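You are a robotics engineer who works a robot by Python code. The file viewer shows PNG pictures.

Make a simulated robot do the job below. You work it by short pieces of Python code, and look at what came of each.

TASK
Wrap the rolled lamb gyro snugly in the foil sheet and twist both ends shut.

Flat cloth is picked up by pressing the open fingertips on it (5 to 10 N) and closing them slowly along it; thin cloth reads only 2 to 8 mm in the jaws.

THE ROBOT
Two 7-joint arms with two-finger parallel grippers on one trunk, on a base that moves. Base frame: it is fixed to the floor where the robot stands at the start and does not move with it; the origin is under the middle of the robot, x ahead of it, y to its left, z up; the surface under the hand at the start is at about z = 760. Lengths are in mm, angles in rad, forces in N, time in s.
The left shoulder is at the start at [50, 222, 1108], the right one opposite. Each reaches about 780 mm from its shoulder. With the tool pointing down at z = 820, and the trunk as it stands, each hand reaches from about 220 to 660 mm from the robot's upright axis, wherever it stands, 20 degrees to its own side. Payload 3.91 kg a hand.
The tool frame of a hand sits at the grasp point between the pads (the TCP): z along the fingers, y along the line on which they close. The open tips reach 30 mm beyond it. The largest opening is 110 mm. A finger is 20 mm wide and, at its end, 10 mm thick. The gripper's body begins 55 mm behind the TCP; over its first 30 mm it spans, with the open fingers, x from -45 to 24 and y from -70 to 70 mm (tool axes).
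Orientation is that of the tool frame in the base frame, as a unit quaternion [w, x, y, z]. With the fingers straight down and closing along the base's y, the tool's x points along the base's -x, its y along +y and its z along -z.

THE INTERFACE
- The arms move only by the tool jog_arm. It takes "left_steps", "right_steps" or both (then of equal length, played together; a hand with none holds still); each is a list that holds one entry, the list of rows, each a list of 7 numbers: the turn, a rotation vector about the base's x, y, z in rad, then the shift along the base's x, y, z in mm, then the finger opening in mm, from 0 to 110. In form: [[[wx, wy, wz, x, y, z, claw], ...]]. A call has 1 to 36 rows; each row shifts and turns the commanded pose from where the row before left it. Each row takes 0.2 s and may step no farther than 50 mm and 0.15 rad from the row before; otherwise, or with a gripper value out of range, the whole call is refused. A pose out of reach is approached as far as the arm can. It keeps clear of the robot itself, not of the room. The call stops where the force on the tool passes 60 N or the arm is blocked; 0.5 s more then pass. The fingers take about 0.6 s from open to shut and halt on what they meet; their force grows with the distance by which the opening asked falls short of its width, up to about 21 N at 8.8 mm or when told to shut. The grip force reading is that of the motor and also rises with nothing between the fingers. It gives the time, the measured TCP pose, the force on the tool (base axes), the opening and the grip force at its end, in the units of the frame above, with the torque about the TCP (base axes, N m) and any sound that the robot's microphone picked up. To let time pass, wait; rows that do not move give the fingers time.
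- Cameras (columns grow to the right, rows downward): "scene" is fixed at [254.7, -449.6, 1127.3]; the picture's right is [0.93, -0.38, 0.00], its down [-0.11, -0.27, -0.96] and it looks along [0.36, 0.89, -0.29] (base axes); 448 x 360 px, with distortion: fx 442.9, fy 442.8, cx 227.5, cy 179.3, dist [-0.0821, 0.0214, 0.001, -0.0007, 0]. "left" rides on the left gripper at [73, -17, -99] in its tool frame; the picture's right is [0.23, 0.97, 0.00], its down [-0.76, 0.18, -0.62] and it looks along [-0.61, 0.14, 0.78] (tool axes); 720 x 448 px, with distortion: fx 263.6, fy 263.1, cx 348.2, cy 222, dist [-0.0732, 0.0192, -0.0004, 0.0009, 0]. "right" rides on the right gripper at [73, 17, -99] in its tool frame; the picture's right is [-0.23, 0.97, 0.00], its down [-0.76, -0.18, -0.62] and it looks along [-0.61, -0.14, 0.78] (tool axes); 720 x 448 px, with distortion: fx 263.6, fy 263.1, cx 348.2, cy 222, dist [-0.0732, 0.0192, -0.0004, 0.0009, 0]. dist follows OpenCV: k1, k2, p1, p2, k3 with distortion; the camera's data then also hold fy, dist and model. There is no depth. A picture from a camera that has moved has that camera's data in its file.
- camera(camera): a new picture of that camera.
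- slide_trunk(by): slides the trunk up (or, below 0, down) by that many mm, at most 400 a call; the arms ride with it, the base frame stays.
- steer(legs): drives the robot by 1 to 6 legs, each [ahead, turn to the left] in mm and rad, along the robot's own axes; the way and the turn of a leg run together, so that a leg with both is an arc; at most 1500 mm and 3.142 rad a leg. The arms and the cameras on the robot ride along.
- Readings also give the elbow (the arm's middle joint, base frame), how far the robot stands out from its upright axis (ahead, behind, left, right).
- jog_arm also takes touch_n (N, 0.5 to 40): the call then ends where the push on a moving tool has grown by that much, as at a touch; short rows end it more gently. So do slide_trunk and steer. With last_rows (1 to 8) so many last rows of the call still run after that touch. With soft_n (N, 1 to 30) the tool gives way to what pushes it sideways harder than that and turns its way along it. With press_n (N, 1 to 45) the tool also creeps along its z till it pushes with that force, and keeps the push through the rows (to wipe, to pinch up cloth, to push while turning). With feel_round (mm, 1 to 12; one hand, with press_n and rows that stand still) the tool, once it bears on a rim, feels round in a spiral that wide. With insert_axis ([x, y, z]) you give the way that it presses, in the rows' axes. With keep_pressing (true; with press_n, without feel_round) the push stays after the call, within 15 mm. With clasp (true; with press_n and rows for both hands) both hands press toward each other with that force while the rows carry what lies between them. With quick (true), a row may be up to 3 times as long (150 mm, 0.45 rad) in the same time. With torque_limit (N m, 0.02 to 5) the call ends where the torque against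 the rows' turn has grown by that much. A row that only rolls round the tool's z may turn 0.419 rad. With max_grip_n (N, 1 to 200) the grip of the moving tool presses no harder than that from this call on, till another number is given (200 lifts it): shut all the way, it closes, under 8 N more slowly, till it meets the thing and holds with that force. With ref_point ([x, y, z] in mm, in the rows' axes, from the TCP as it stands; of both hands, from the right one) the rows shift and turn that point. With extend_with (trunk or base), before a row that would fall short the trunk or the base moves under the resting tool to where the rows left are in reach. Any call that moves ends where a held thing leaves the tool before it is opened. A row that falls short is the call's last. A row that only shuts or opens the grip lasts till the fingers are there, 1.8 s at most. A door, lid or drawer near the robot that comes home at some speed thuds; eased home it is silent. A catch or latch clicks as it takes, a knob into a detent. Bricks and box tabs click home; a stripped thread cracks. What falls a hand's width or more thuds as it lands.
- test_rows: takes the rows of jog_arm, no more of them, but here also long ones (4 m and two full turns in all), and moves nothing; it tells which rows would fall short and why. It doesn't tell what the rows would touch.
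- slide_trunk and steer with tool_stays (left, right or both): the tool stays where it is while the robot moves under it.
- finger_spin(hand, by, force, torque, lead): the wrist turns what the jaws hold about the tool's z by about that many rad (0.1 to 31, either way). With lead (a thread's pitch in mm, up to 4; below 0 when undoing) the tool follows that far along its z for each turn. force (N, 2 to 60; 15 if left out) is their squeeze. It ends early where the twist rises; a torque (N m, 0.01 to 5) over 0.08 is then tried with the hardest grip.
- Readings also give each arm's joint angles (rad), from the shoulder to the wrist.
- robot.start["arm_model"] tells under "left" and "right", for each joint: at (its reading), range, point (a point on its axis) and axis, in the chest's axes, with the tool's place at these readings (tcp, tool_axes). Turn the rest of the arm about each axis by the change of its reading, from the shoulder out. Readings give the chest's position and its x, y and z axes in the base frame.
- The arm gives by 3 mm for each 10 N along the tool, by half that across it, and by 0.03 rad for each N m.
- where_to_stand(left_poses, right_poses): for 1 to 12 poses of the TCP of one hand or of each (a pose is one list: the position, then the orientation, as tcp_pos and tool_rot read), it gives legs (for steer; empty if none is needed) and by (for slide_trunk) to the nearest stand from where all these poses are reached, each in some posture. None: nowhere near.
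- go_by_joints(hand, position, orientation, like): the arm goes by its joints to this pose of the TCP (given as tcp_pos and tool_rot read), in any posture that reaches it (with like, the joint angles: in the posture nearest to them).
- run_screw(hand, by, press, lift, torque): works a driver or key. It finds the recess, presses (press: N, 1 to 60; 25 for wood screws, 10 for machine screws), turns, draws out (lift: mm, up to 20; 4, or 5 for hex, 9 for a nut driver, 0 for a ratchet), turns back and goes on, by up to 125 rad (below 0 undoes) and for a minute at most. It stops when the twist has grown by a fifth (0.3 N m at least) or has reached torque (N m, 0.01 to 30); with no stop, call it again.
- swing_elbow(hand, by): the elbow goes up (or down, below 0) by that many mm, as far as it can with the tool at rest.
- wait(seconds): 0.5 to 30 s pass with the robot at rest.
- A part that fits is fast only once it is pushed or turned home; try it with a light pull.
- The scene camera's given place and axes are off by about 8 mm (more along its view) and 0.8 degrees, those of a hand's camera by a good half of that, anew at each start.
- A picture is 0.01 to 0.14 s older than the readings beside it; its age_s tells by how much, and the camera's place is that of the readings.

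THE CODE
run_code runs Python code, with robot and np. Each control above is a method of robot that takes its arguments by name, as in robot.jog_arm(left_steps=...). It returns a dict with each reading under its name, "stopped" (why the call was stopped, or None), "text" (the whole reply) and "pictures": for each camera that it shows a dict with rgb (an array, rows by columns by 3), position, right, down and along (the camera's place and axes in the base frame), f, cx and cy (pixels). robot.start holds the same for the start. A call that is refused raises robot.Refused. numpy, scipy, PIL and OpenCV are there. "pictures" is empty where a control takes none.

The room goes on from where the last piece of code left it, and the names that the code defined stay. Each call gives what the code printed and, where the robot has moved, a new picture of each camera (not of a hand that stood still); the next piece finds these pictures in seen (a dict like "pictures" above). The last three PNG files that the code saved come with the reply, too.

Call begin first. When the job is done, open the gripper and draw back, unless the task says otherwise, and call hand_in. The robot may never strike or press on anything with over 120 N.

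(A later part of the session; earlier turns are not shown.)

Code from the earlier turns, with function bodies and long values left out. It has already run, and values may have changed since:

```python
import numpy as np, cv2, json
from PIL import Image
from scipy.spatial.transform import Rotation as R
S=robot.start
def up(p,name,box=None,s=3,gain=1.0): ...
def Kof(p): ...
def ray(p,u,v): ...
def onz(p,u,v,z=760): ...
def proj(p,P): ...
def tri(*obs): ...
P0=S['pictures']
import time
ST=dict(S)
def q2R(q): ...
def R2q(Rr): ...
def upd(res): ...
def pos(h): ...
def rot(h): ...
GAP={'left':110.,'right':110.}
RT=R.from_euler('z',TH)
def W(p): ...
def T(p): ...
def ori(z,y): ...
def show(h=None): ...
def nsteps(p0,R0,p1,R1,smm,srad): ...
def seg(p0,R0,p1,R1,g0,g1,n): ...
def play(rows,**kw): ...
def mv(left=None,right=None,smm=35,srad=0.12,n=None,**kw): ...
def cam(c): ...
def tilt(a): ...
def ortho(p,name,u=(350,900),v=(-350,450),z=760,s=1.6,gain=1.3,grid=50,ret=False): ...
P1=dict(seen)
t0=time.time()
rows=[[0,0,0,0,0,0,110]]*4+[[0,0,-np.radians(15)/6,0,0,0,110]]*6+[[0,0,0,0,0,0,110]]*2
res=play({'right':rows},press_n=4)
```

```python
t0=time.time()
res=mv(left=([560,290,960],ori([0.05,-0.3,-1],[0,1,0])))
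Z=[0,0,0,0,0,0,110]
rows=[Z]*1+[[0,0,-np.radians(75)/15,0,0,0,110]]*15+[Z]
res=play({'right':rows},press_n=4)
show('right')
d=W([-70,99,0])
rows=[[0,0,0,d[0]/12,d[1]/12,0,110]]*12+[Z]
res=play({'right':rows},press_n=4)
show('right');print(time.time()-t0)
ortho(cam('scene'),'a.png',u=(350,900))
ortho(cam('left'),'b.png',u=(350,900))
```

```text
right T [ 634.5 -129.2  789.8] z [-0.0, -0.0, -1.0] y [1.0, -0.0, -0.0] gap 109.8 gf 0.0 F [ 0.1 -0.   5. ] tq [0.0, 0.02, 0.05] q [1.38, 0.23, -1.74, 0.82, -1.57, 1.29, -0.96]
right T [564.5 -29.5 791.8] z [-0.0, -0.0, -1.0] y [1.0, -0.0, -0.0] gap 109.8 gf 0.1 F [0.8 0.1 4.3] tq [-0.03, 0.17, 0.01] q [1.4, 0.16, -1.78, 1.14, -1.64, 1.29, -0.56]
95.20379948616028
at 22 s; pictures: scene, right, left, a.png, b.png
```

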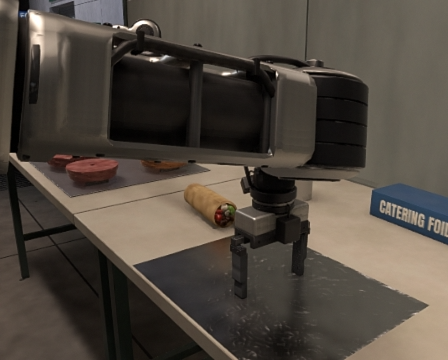

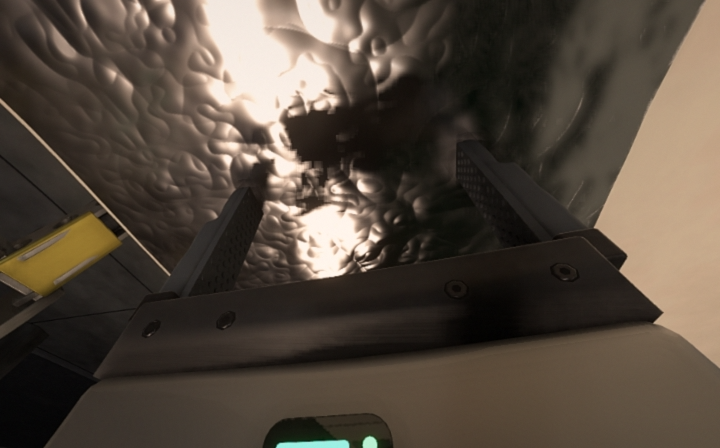

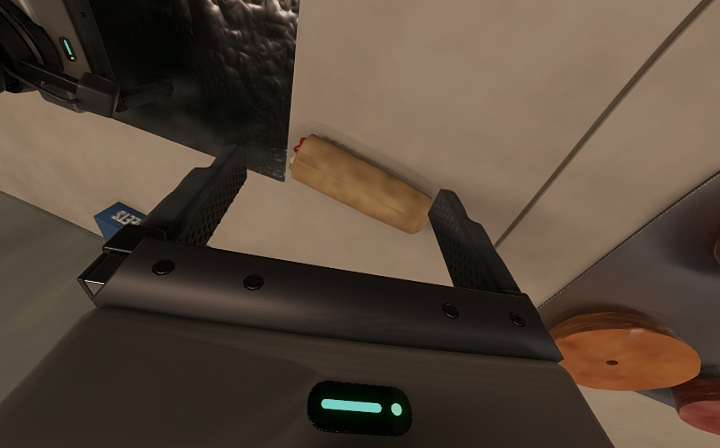

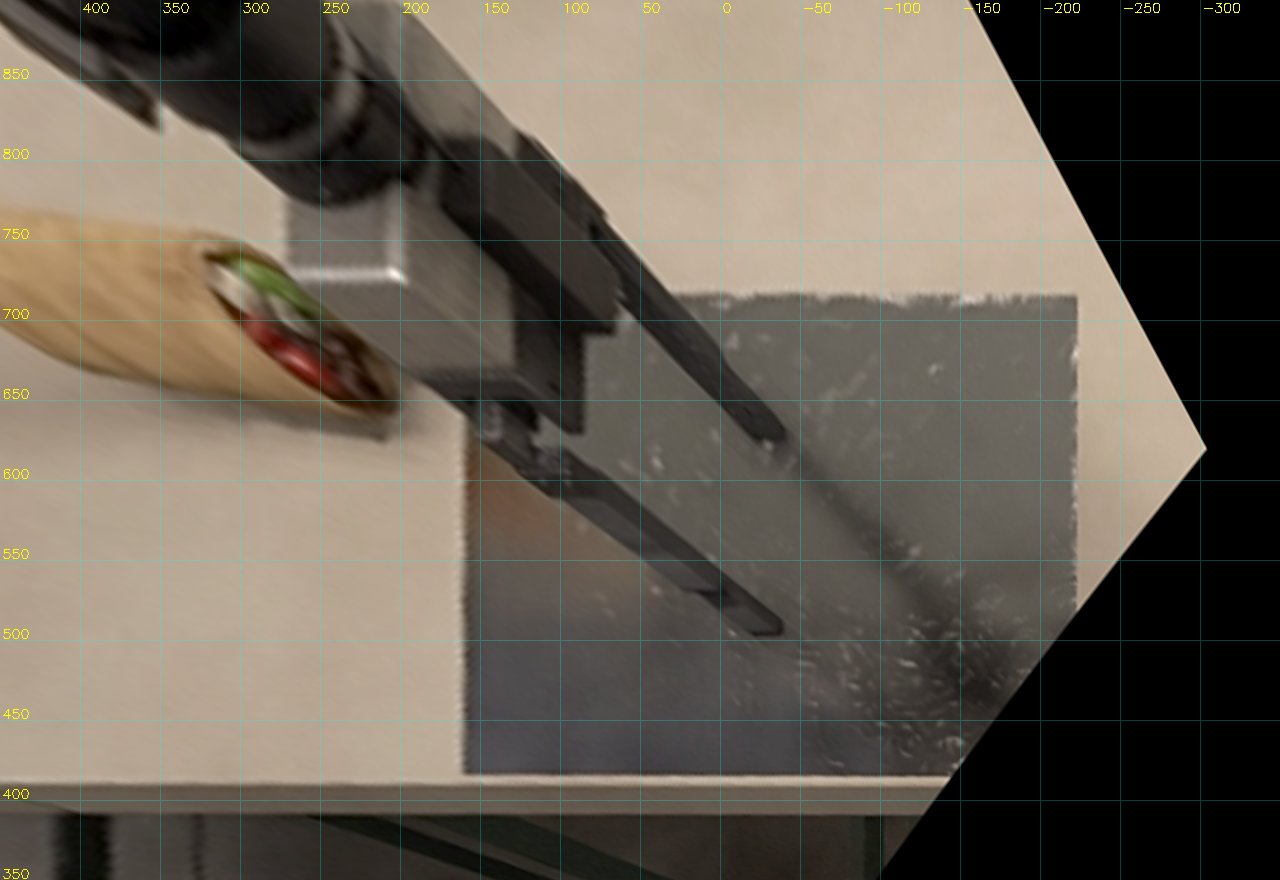

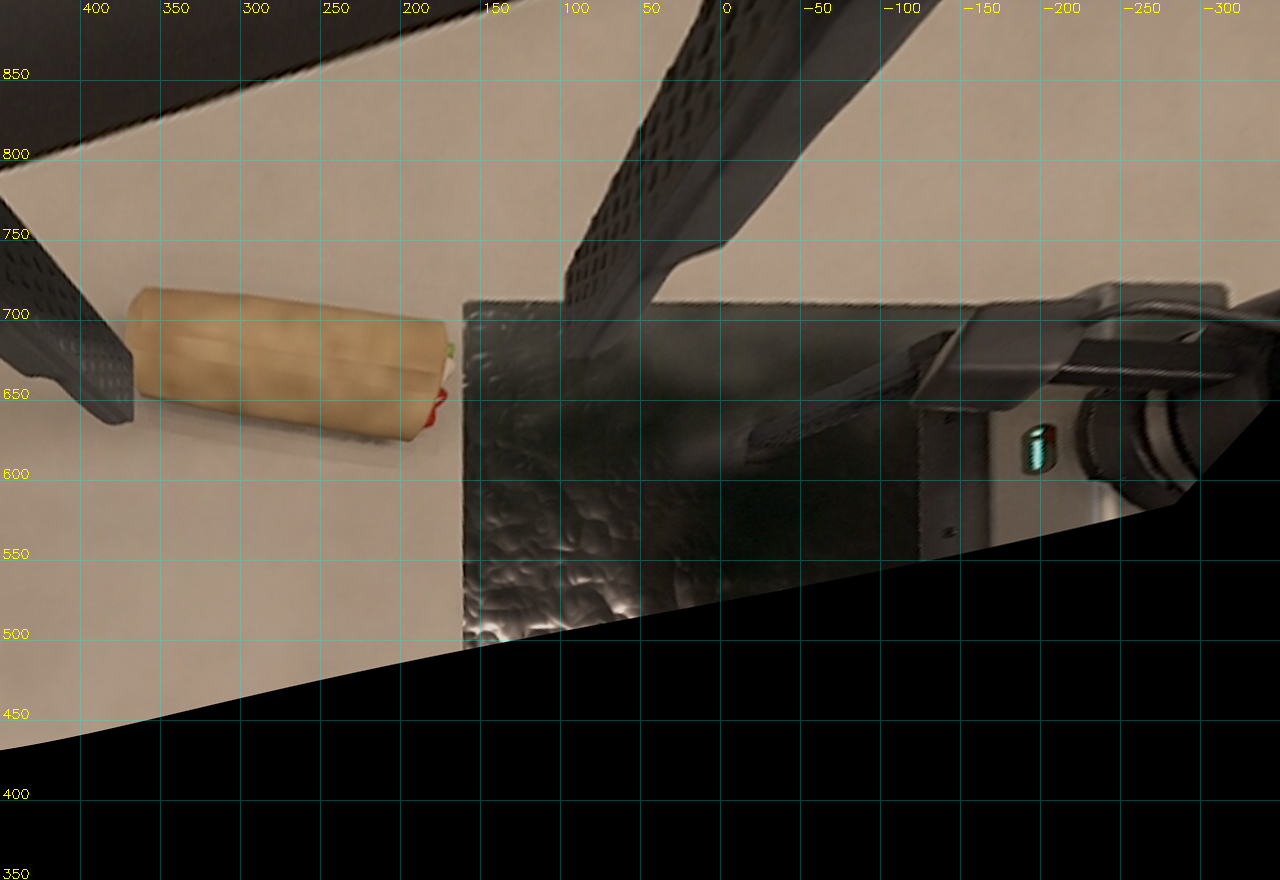

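```python
t0=time.time()
d=W([-34,0,0])
rows=[[0,0,0,d[0]/6,d[1]/6,0,110]]*6+[Z]
res=play({'right':rows},press_n=4)
show('right')
res=play({'right':[[0,0,0,0,0,3,110]]*3+[[0,0,0,0,0,25,110]]*3})
ax=np.array([0.132,0.991,0]);cl=np.array([0.991,-0.132,0])
res=mv(left=([655,278,890],ori([0,0,-1],cl)),right=([480,-200,960],ori([0,0.0,-1],[1,0,0])))
res=upd(robot.wait(seconds=0.5))
show();print(time.time()-t0)
PL=cam('left');PR=cam('right')
ortho(PL,'a.png',u=(550,780),v=(150,420),z=790,s=4,grid=20)
ortho(PR,'b.png',u=(330,780),v=(-300,420))
```

```text
right T [531.5 -29.4 790.2] z [0.0, -0.0, -1.0] y [1.0, -0.0, 0.0] gap 109.8 gf 0.0 F [ 0.6 -0.6  3.7] tq [0.04, 0.05, -0.02] q [1.4, 0.23, -1.79, 1.33, -1.67, 1.28, -0.43]
left T [654.4 280.2 890.6] z [-0.01, -0.0, -1.0] y [0.99, -0.14, -0.01] gap 110.0 gf 0.1 F [ 0.1 -0.4  0.1] tq [0.0, -0.02, 0.0] q [1.49, 0.52, -1.5, 0.85, 1.5, -1.55, -1.38]
right T [ 481.9 -200.   958.3] z [-0.0, -0.0, -1.0] y [1.0, -0.0, -0.0] gap 109.9 gf 0.1 F [-0.6 -0.6  0.1] tq [0.0, -0.03, 0.01] q [1.73, 0.86, -1.64, 1.89, -1.46, 1.59, -0.54]
39.305068254470825
at 29 s; pictures: scene, right, left, a.png, b.png
```

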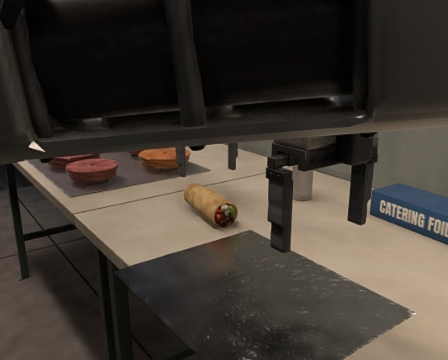

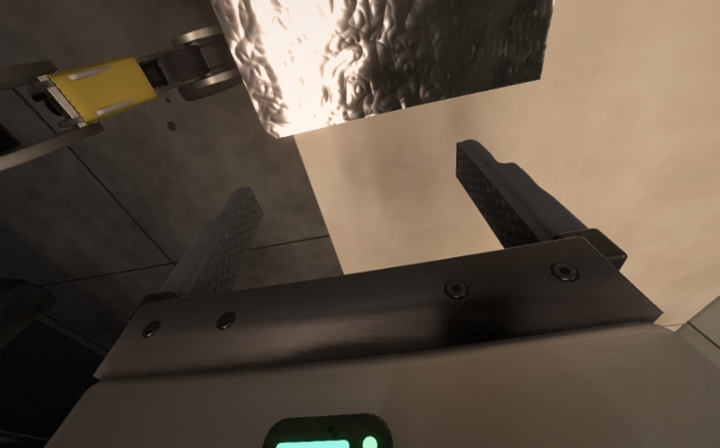

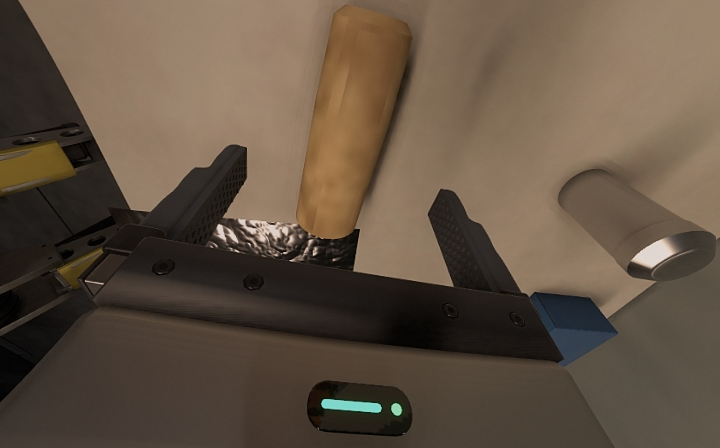

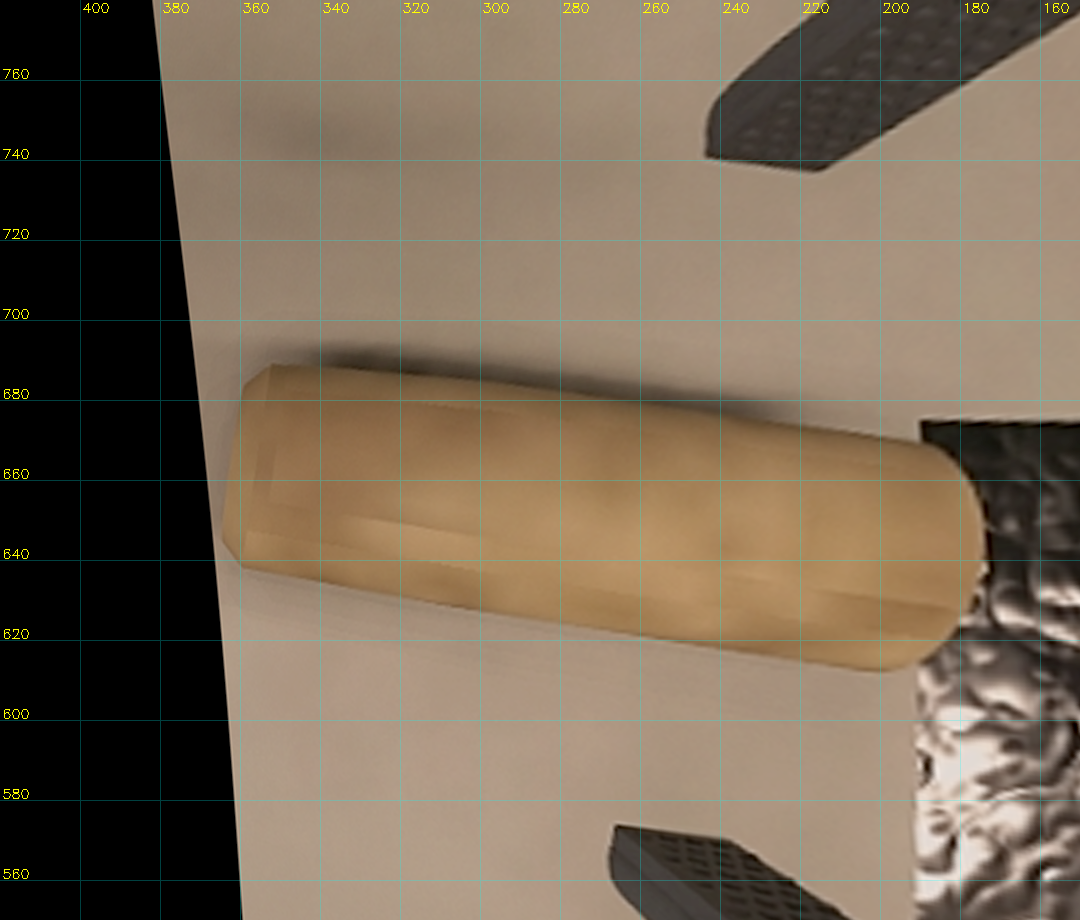

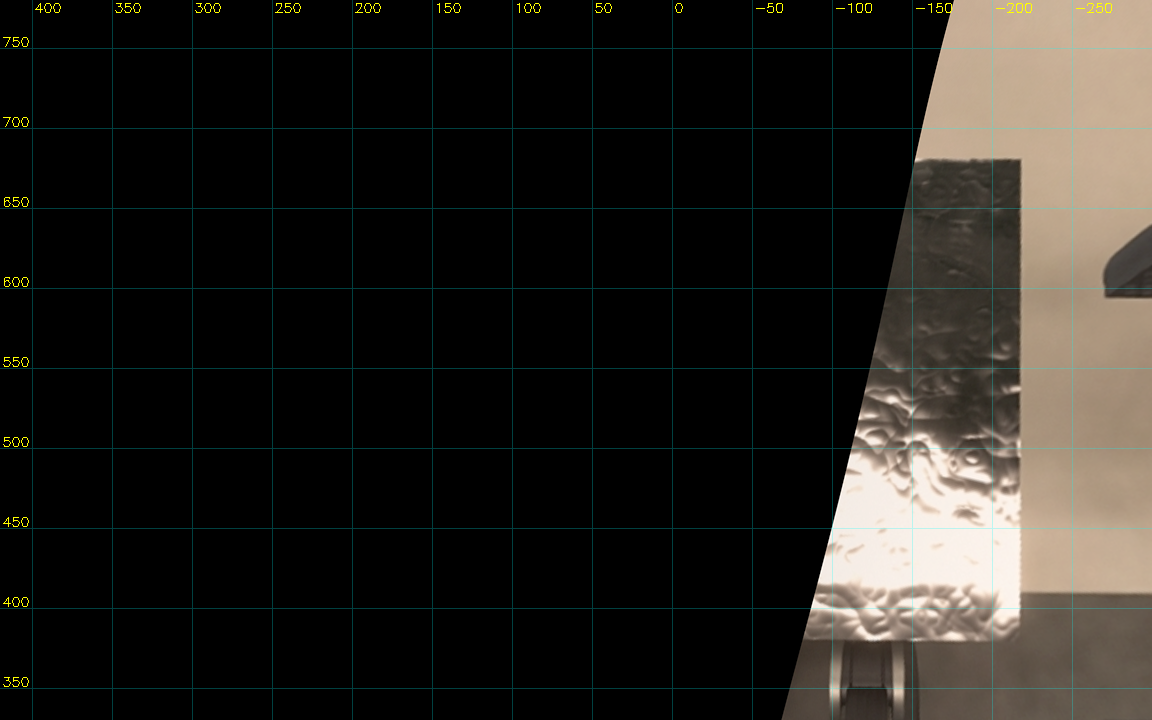

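```python
t0=time.time()
a=np.radians(8.0);cl=np.array([np.cos(a),-np.sin(a),0])
RG=ori([0,0,-1],cl)
res=mv(left=([652.5,275,830],RG,90))
res=mv(left=([652.5,275,799],RG,90),smm=10)
res=upd(robot.wait(seconds=0.5));show('left')
res=play({'left':[[0,0,0,0,0,0,70],[0,0,0,0,0,0,0]]+[[0,0,0,0,0,0,0]]*5},max_grip_n=7)
show('left')
res=play({'left':[[0,0,0,0,0,4,0]]*3+[[0,0,0,0,0,15,0]]*3+[[0,0,0,0,0,0,0]]*3})
show('left');print(time.time()-t0)
```

```text
left T [651.4 273.7 798. ] z [0.01, 0.0, -1.0] y [0.99, -0.14, 0.01] gap 89.9 gf 0.0 F [0.2 0.  0.1] tq [0.01, 0.04, -0.02] q [1.32, 0.47, -1.5, 0.78, 1.44, -1.38, -1.4]
left T [651.4 273.7 798. ] z [0.01, 0.0, -1.0] y [0.99, -0.14, 0.01] gap 59.1 gf 6.1 F [ 0.2 -0.3  0.3] tq [0.01, -0.01, 0.03] q [1.32, 0.47, -1.5, 0.78, 1.44, -1.38, -1.4]
left T [651.  274.5 856.2] z [0.01, 0.0, -1.0] y [0.99, -0.14, 0.01] gap 59.1 gf 6.0 F [-0.8  0.6 -2.1] tq [0.0, 0.0, -0.02] q [1.4, 0.52, -1.47, 0.87, 1.44, -1.48, -1.36]
9.635497808456421
at 37 s; pictures: scene, left
```

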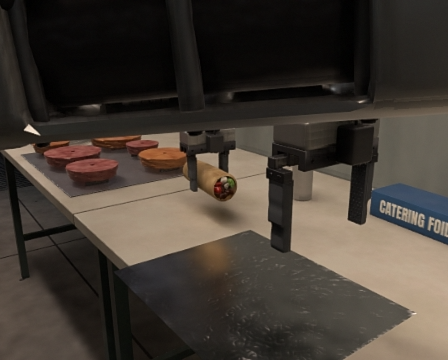

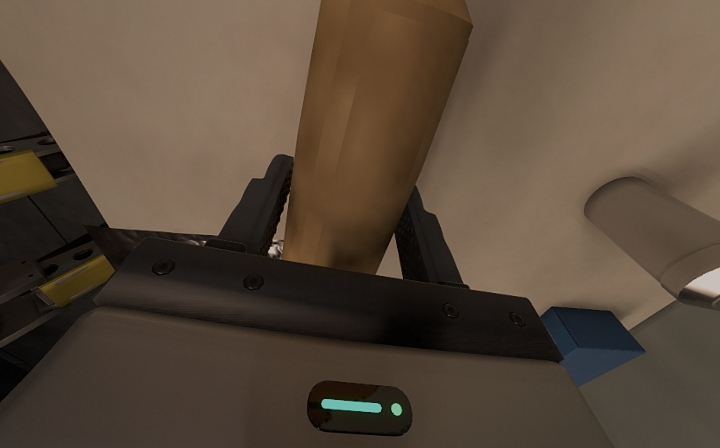

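```python
from scipy.optimize import least_squares
AM=S['arm_model']
def fk(h,q,allp=False):
    m=AM[h];Rc=np.eye(3);tc=np.zeros(3);pts=[]
    for i in range(7):
        p=np.array(m['point'][i]);a=np.array(m['axis'][i]);a=a/np.linalg.norm(a)
        pts.append(Rc@p+tc)
        Ri=R.from_rotvec(a*(q[i]-m['at'][i])).as_matrix()
        tc=tc+Rc@(p-Ri@p);Rc=Rc@Ri
    P=Rc@np.array(m['tcp'])+tc;M=Rc@np.array(m['tool_axes']).T
    return (P,M,pts) if allp else (P,M)
def chest(): return np.array(ST['chest position']),np.array(ST['chest axes']).T
def ik(h,pT,Rr,q0,cp=None,w=0.5):
    c,C=chest()
    if cp is not None: c=W(cp)
    Pd=C.T@(W(pT)-c);Md=C.T@Rr.as_matrix();rg=np.array(AM[h]['range'])
    q0=np.clip(q0,rg[:,0]+1e-3,rg[:,1]-1e-3)
    def f(q):
        P,M=fk(h,q);return np.r_[P-Pd,200*R.from_matrix(M@Md.T).as_rotvec(),w*(q-q0)]
    s=least_squares(f,q0,bounds=(rg[:,0],rg[:,1]))
    return s.x,np.linalg.norm(s.fun[:6])
for h in('left','right'):
    c,C=chest();P,M=fk(h,ST[h+'_joint angles']);print(C@P+c,pos(h))
def tl(h,a):
    "closing in the u-z plane, tips leaning ahead by a deg, camera on the outer side"
    a=np.radians(a);s=1 if h=='left' else -1
    return ori([np.sin(a),0,-np.cos(a)],[s*np.cos(a),0,s*np.sin(a)])
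def inw(h,roll):
    "horizontal, pointing inward; roll 0 = camera up"
    s=1 if h=='left' else -1
    return ori([0,-s,0],[s,0,0])*R.from_euler('z',roll,degrees=True)
print(inw('left',0).as_matrix()[:,0],inw('right',0).as_matrix()[:,0])
qs={'L':('left',[1.4,0.6,-1.5,1.6,1.5,-1.4,-1.2]),'RA':('right',[1.4,0.6,-1.5,1.6,-1.5,1.4,2.4]),'RB':('right',[1.4,0.6,-1.5,1.6,1.6,-1.4,-0.6])}
for k,(h,q0) in qs.items():
    s=1 if h=='left' else -1
    for cp in ([58,0,1110],[-40,0,1110]):
      print(k,cp)
      for nm,p,Rr in [('edge60',[370,-28+s*80,775],tl(h,60)),('edge75',[370,-28+s*80,768],tl(h,75)),('down',[500,-28+s*80,860],tl(h,0)),('back30',[560,-28+s*80,850],tl(h,-30)),('back30far',[690,-28+s*60,810],tl(h,-30)),('inw',[520,-28+s*140,900],inw(h,0))]:
        q,e=ik(h,p,Rr,np.array(q0),cp);print('  ',nm,np.round(q,2).tolist(),round(e,1))
```

```text
[564.  425.9 856.8] [563.  426.8 856.2]
[515.8 -74.3 959.5] [516.7 -74.7 958.5]
[ 0.  0. -1.] [ 0.  0. -1.]
L [58, 0, 1110]
   edge60 [0.79, 0.4, -1.95, 2.17, -0.41, -1.86, 0.26] 0.0
   edge75 [0.82, 0.31, -2.16, 2.01, -0.63, -1.98, 0.4] 0.0
   down [1.41, 0.39, -1.55, 1.63, 1.42, -1.53, -0.33] 0.0
   back30 [1.38, -0.08, -1.48, 0.44, 1.66, -1.89, -1.02] 0.0
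   back30far [1.39, -0.2, -1.6, 0.14, 1.69, -1.57, -1.22] 94.1
   inw [0.59, 0.71, -0.72, 1.43, 2.47, -1.15, -1.61] 0.0
L [-40, 0, 1110]
   edge60 [0.85, 0.46, -1.75, 1.99, -0.27, -1.57, 0.17] 0.0
   edge75 [0.89, 0.38, -1.97, 1.86, -0.53, -1.66, 0.38] 0.0
   down [1.44, 0.2, -1.55, 1.09, 1.46, -1.51, -0.68] 0.0
   back30 [1.44, -0.19, -1.54, 0.14, 1.65, -1.73, -1.23] 63.8
   back30far [1.39, -0.17, -1.28, 0.14, 1.36, -1.38, -1.25] 162.1
   inw [0.9, 0.41, -0.73, 0.78, 2.38, -1.42, -1.69] 0.0
RA [58, 0, 1110]
   edge60 [0.84, 0.75, -1.51, 2.37, -2.86, 1.57, 3.0] 101.6
   edge75 [0.93, 0.76, -1.58, 2.37, -2.86, 1.54, 3.0] 149.7
   down [1.44, 0.56, -1.6, 1.72, -1.69, 1.49, 2.73] 0.0
   back30 [1.39, 0.12, -1.55, 0.66, -1.4, 1.88, 2.14] 0.0
   back30far [1.39, -0.13, -1.6, 0.14, -1.47, 1.6, 1.84] 85.4
   inw [0.57, 0.77, -0.66, 1.35, -0.63, 1.29, 1.5] 0.0
RA [-40, 0, 1110]
   edge60 [0.96, 0.7, -1.55, 2.11, -2.86, 1.38, 3.0] 75.6
   edge75 [1.04, 0.71, -1.61, 2.1, -2.86, 1.33, 3.0] 124.8
   down [1.47, 0.36, -1.6, 1.19, -1.64, 1.47, 2.41] 0.0
   back30 [1.44, -0.11, -1.63, 0.14, -1.43, 1.76, 1.83] 55.7
   back30far [1.41, -0.1, -1.61, 0.14, -1.48, 1.39, 1.82] 154.5
   inw [0.94, 0.46, -0.74, 0.64, -0.72, 1.57, 1.4] 0.0
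RB [58, 0, 1110]
   edge60 [0.94, 0.56, -2.13, 2.27, -0.4, -1.82, 0.41] 0.0
   edge75 [0.97, 0.4, -2.36, 2.11, -0.58, -2.01, 0.58] 0.0
   down [1.44, 0.56, -1.6, 1.72, 1.45, -1.49, -0.41] 0.0
   back30 [1.39, 0.12, -1.53, 0.66, 1.72, -1.88, -1.0] 0.0
   back30far [1.39, -0.13, -1.54, 0.14, 1.61, -1.61, -1.3] 85.4
   inw [0.54, 0.74, -0.6, 1.35, 2.46, -1.31, -1.61] 0.0
RB [-40, 0, 1110]
   edge60 [0.98, 0.62, -1.9, 2.08, -0.25, -1.51, 0.29] 0.0
   edge75 [1.02, 0.51, -2.13, 1.95, -0.52, -1.65, 0.52] 0.0
   down [1.46, 0.36, -1.59, 1.19, 1.5, -1.48, -0.73] 0.0
   back30 [1.44, -0.11, -1.63, 0.14, 1.71, -1.76, -1.31] 55.7
   back30far [1.4, -0.1, -1.44, 0.14, 1.49, -1.41, -1.32] 154.5
   inw [0.93, 0.46, -0.71, 0.64, 2.39, -1.58, -1.73] 0.0
at 37 s; pictures: none, as the robot has not moved
```

```python
t0=time.time()
pT=[490,-260,930];Rr=tl('right',0)
q,e=ik('right',pT,Rr,np.array([1.6,0.9,-1.6,1.8,1.5,-1.5,-0.6]));print(np.round(q,2).tolist(),e)
try:
    res=upd(robot.go_by_joints(hand='right',position=W(pT).tolist(),orientation=R2q(Rr),like=q.tolist()))
    show('right')
    res=mv(left=([512,-28,850],tl('left',0)),smm=25)
    res=upd(robot.wait(seconds=0.5))
    show()
except robot.Refused as ex: print(ex)
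print(time.time()-t0)
```

```text
[1.6, 1.0, -1.6, 1.86, 1.59, -1.57, -0.72] 0.00028111014729299496
right T [ 534.5  -36.3 1056.2] z [0.41, 0.9, -0.1] y [0.36, -0.27, -0.9] gap 109.9 gf 0.1 F [-0.   0.6 -0.5] tq [0.03, 0.01, 0.0] q [1.54, 0.93, -1.67, 2.0, -0.01, 0.07, -0.51]
STOPPED stopped (left hand): the held thing left the tool; the commanded pose is now the measured one
left T [509.8 -29.1 851.5] z [-0.0, 0.0, -1.0] y [1.0, -0.01, -0.0] gap 0.2 gf 0.1 F [-0.1 -0.3 -0.5] tq [-0.01, -0.01, 0.0] q [1.33, 0.12, -1.49, 1.36, 1.33, -1.57, -0.34]
right T [ 534.5  -35.8 1053.2] z [0.41, 0.91, -0.1] y [0.36, -0.26, -0.9] gap 109.9 gf 0.1 F [-0.8  0.6  0.1] tq [0.0, 0.01, 0.01] q [1.52, 0.93, -1.66, 2.0, -0.02, 0.07, -0.52]
8.183226823806763
at 44 s; pictures: scene, right, left
```

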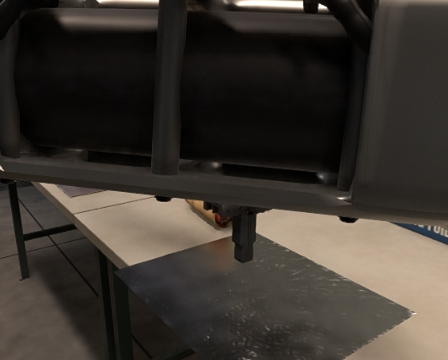

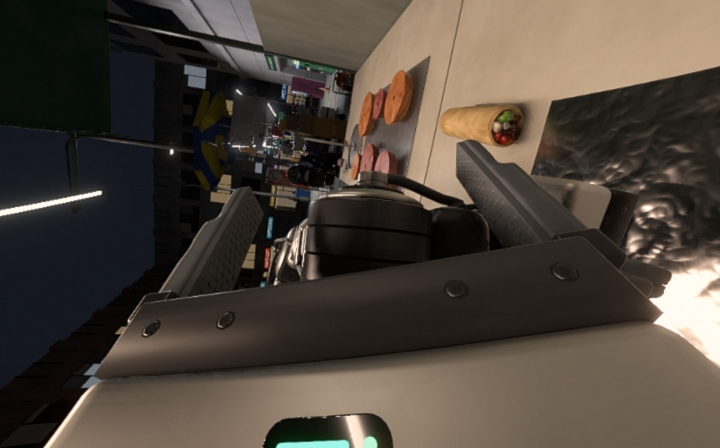

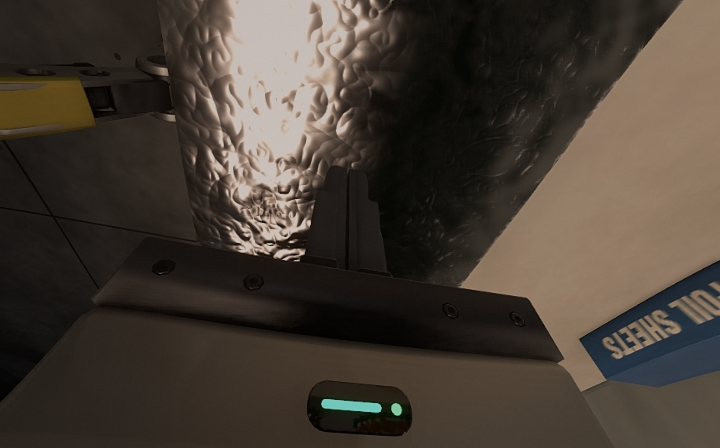

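```python
print(res['text'])
c,C=chest()
for h in('left','right'):
    P,M,pts=fk(h,ST[h+'_joint angles'],True)
    print(h,T(C@P+c),[T(C@p+c) for p in pts[3:]])
PR=seen['right'];print(T(PR['position']))
P,M,pts=fk('left',ST['left_joint angles'],True)
print(proj(PR,[C@p+c for p in pts[4:]]+[pos('left')]))
up(PR,'a.png',s=2,gain=1.5);up(seen['scene'],'b.png',s=2,gain=1.3)
```

```text
time: 44.1
left_tcp_pos: [501.2, 97.7, 851.5]
left_tool_rot: [-0.001, 0.616, 0.788, -0.001]
left_force: [0.0, -0.3, -0.5]
left_mean force: [-0.06, -0.12, -0.23]
left_torque: [-0.01, -0.01, 0.0]
left_finger_gap: 0.2
left_grip_force: 0.1
left_joint angles: [1.326, 0.119, -1.492, 1.365, 1.328, -1.569, -0.339]
left_elbow: [328.6, 328.9, 1045.6]
right_tcp_pos: [526.8, 97.3, 1053.2]
right_tool_rot: [-0.638, 0.735, 0.101, 0.207]
right_force: [-0.9, 0.4, 0.1]
right_mean force: [0.35, -0.45, 0.41]
right_torque: [0.0, 0.01, 0.01]
right_finger_gap: 109.9
right_grip_force: 0.1
right_joint angles: [1.52, 0.93, -1.663, 1.998, -0.019, 0.072, -0.518]
right_elbow: [404.0, -359.5, 1107.2]
trunk travel left (down, up): [-357.0, 125.0]
robot x, y, heading: [56.9, 14.3, 0.249]
stands out: [519.0, 293.0, 297.0, 511.0]
chest position: [57.5, 14.4, 1116.5]
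chest axes: [[0.9694, 0.2455, 0.0], [-0.2455, 0.9694, 0.0], [0.0, 0.0, 1.0]]
left [510.4 -29.1 850.2] [array([ 399.1,  237. , 1045.8]), array([ 447.5,  156.2, 1040.7]), array([ 511.4,  -28.9, 1040.2]), array([511.1, -29. , 985.2])]
right [ 534.6  -35.6 1052.5] [array([ 302.1, -449.5, 1104.9]), array([ 363.3, -378.7, 1093.2]), array([ 456.4, -207.7, 1072. ]), array([ 479. , -157.9, 1066.4])]
[ 560.8 -154.3 1079.8]
[[319.3 246.3]
 [363.2 256.6]
 [454.  263.9]
 [612.1 276.4]]
at 44 s; pictures: a.png, b.png
```

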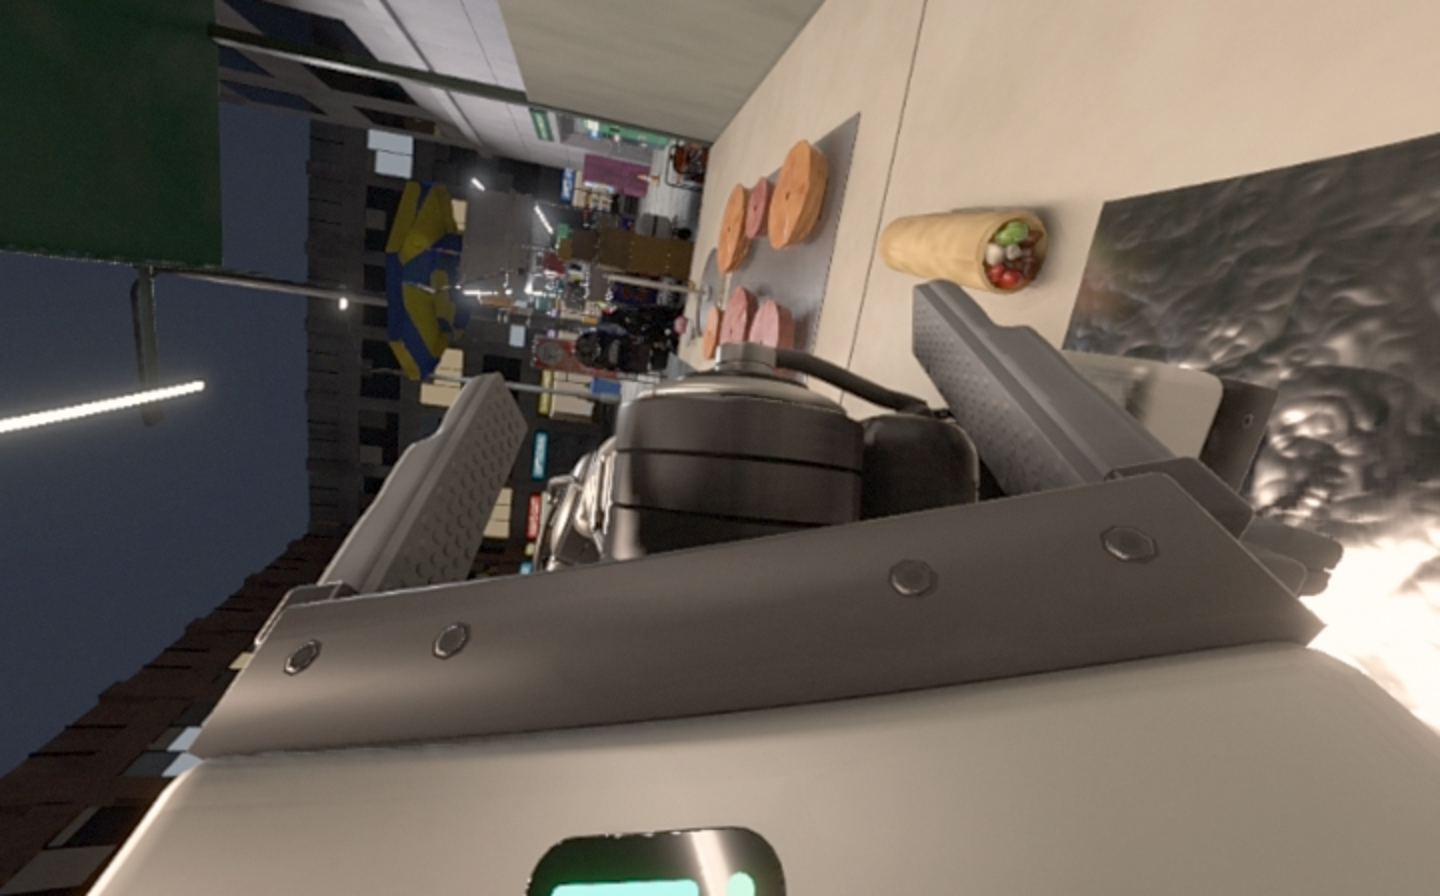

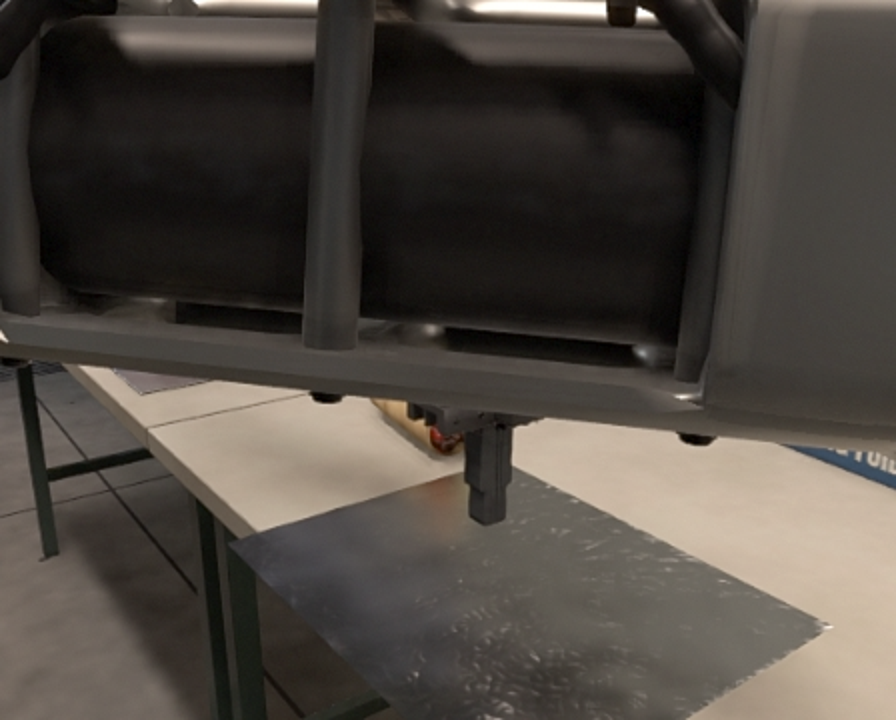

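```python
class Halt(Exception): pass
def play(rows,ok=False,**kw):
    n=len(next(iter(rows.values())));res=None
    for i in range(0,n,36):
        a={h+'_steps':[r[i:i+36]] for h,r in rows.items()}
        res=upd(robot.jog_arm(**a,**kw))
        for h,r in rows.items(): GAP[h]=r[min(n,i+36)-1][6]
        extra=[l for l in res['text'].split('\n') if any(w in l for w in('reach','sound','heard','thud','short','tear','crack'))]
        if extra: print('NOTE',extra)
        if res['stopped'] or any('out of reach' in l for l in extra):
            print('stopped:',res['stopped'])
            if ok: break
            show();raise Halt(res['text'])
    return res
def chk(res):
    upd(res)
    extra=[l for l in res['text'].split('\n') if any(w in l for w in('reach','sound','heard','thud','short','tear','crack'))]
    if extra: print('NOTE',extra)
    if res['stopped']: show();raise Halt(res['text'])
    return res
def wait(s=0.5): return chk(robot.wait(seconds=s))
GAP['left']=0
p=T(pos('left'))
res=mv(left=(p+np.array([42,91,0]),None,0),smm=6,touch_n=6)
show()
res=mv(left=([650,270,890],tl('left',0),100),smm=25)
show()
```

```text
left T [554.8  64.  847. ] z [-0.0, -0.0, -1.0] y [1.0, -0.0, -0.0] gap 0.2 gf 0.1 F [ 0.6  0.  -0.1] tq [-0.03, 0.01, -0.01] q [1.35, 0.33, -1.49, 1.36, 1.37, -1.54, -0.55]
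right T [ 533.6  -35.4 1052.9] z [0.41, 0.91, -0.1] y [0.36, -0.26, -0.9] gap 109.9 gf 0.2 F [ 0.6  0.  -0.6] tq [0.0, -0.02, -0.01] q [1.54, 0.93, -1.67, 2.0, -0.01, 0.07, -0.51]
left T [651.6 267.9 890.6] z [-0.0, -0.0, -1.0] y [1.0, 0.0, -0.0] gap 100.4 gf 0.1 F [ 0.2  0.1 -0.6] tq [0.01, -0.03, 0.04] q [1.44, 0.52, -1.41, 0.89, 1.42, -1.57, -1.21]
right T [ 533.7  -35.5 1052.4] z [0.41, 0.91, -0.1] y [0.36, -0.26, -0.9] gap 109.9 gf 0.1 F [ 0.4 -0.  -0.4] tq [0.02, 0.0, 0.01] q [1.53, 0.93, -1.66, 2.0, -0.02, 0.07, -0.52]
at 51 s; pictures: scene, left
```

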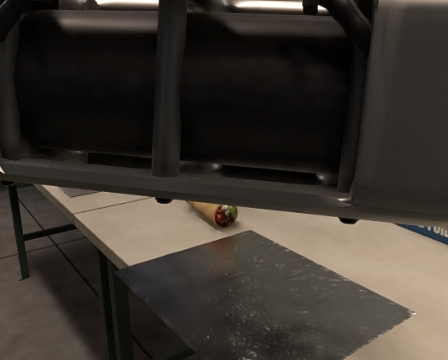

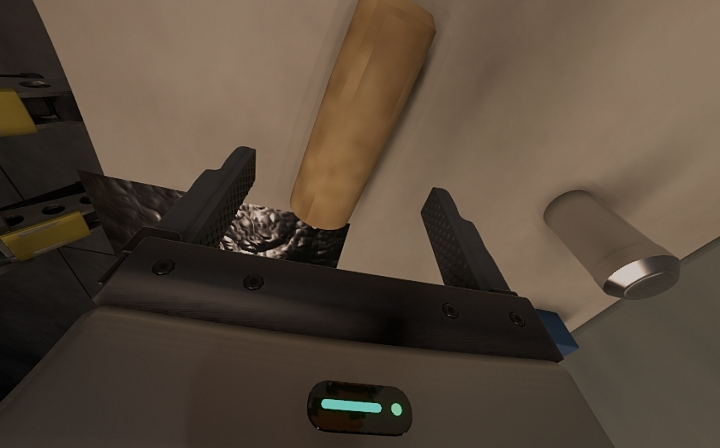

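```python
pT=[490,-260,930];Rr=tl('right',0)
q,e=ik('right',pT,Rr,np.array([1.6,0.9,-1.6,1.8,1.5,-1.5,-0.6]))
res=chk(robot.go_by_joints(hand='right',position=W(pT).tolist(),orientation=R2q(Rr),like=q.tolist()))
wait();show()
PL=cam('left');PR=cam('right')
ortho(PL,'a.png',u=(550,780),v=(150,420),z=789,s=4,grid=20)
ortho(PR,'b.png',u=(330,780),v=(-300,420))
```

```text
left T [651.5 267.8 890.8] z [-0.0, -0.0, -1.0] y [1.0, 0.0, -0.0] gap 100.4 gf 0.0 F [0.7 0.2 0.4] tq [0.02, 0.0, -0.03] q [1.43, 0.52, -1.41, 0.89, 1.42, -1.56, -1.2]
right T [ 490.8 -259.3  930.6] z [0.0, 0.0, -1.0] y [-1.0, 0.0, -0.0] gap 109.9 gf 0.0 F [-1.3  0.7  0.4] tq [0.01, -0.01, 0.0] q [1.53, 1.0, -1.52, 1.86, 1.55, -1.59, -0.72]
at 55 s; pictures: scene, right, a.png, b.png
```

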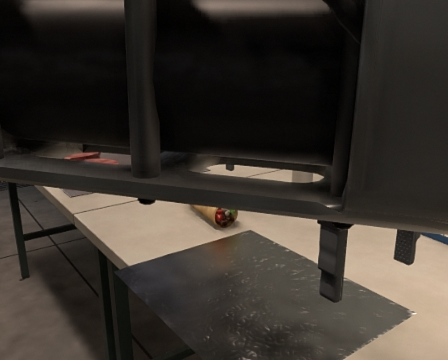

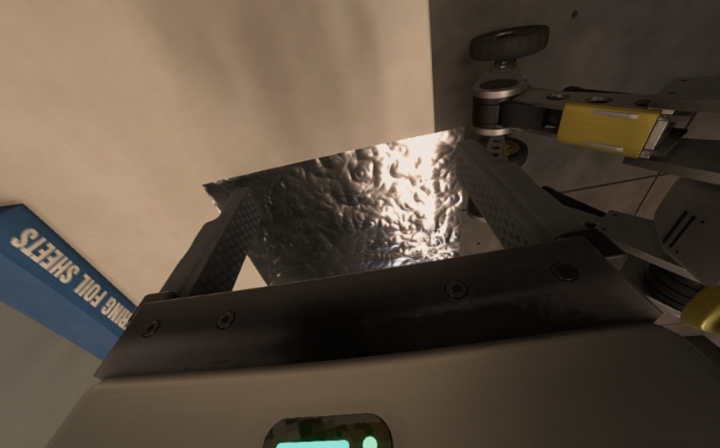

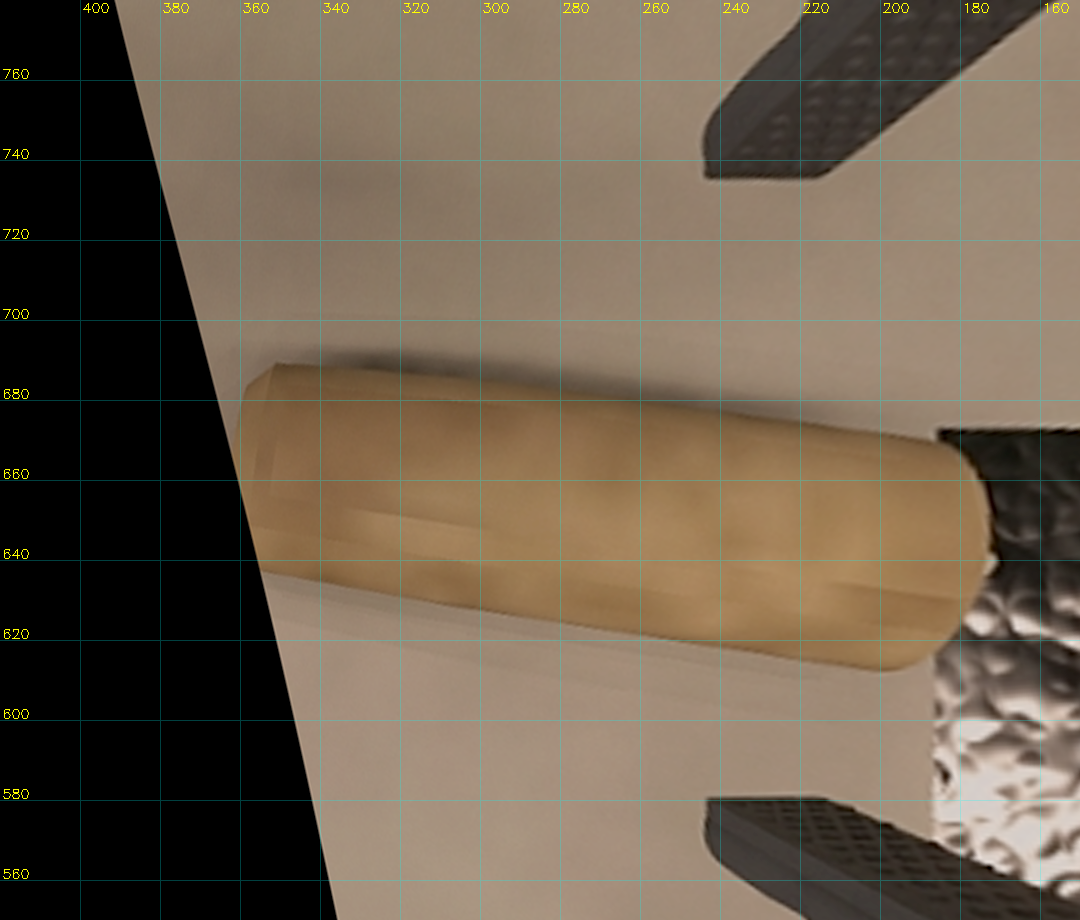

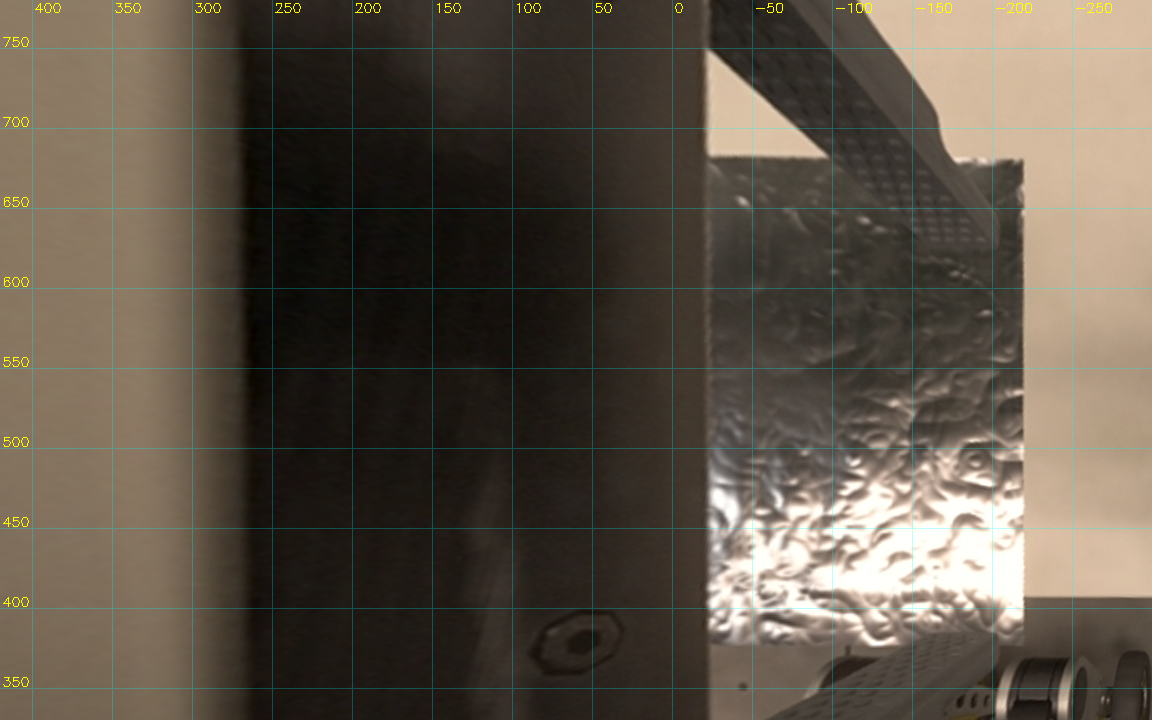

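```python
t0=time.time()
res=mv(left=([652.5,275,830],RG,90));wait()
res=mv(left=([652.5,275,796],RG,90),smm=10);wait();show('left')
res=play({'left':[[0,0,0,0,0,0,70],[0,0,0,0,0,0,0]]+[[0,0,0,0,0,0,0]]*4},max_grip_n=12)
show('left')
res=play({'left':[[0,0,0,0,0,4,0]]*3+[[0,0,0,0,0,0,0]]*3})
show('left');A=cam('left');As=cam('scene')
for i in range(2):
    r=wait(2.0);print(r['left_finger_gap'],r['left_grip_force'],r['left_mean force'],r['left_torque'])
B=cam('left');Bs=cam('scene')
Image.fromarray(np.vstack([A['rgb'][:300,150:600],B['rgb'][:300,150:600]])).resize((900,1200)).save('a.png')
Image.fromarray(np.hstack([As['rgb'][170:250,170:270],Bs['rgb'][170:250,170:270]])).resize((1200,480),Image.BICUBIC).save('b.png')
print(time.time()-t0)
```

```text
left T [651.1 273.8 796.6] z [0.0, -0.0, -1.0] y [0.99, -0.14, 0.0] gap 90.4 gf 0.1 F [0. 0. 0.] tq [-0.02, 0.01, 0.02] q [1.29, 0.47, -1.43, 0.76, 1.39, -1.4, -1.42]
left T [651.2 273.9 796.6] z [0.0, -0.0, -1.0] y [0.99, -0.14, 0.0] gap 58.5 gf 11.8 F [-0.1  0.4  0.2] tq [-0.03, 0.0, 0.02] q [1.29, 0.47, -1.43, 0.76, 1.39, -1.4, -1.42]
left T [652.  275.3 809.7] z [0.0, -0.0, -1.0] y [0.99, -0.14, 0.0] gap 58.5 gf 12.1 F [ 0.2  0.1 -2.9] tq [0.01, 0.01, -0.01] q [1.31, 0.48, -1.42, 0.79, 1.39, -1.43, -1.41]
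58.5 11.8 [-0.11, 0.06, -2.9] [0.02, 0.02, -0.02]
58.5 12.1 [-0.18, 0.06, -2.76] [0.03, -0.01, 0.0]
20.768089056015015
at 66 s; pictures: scene, left, a.png, b.png
```

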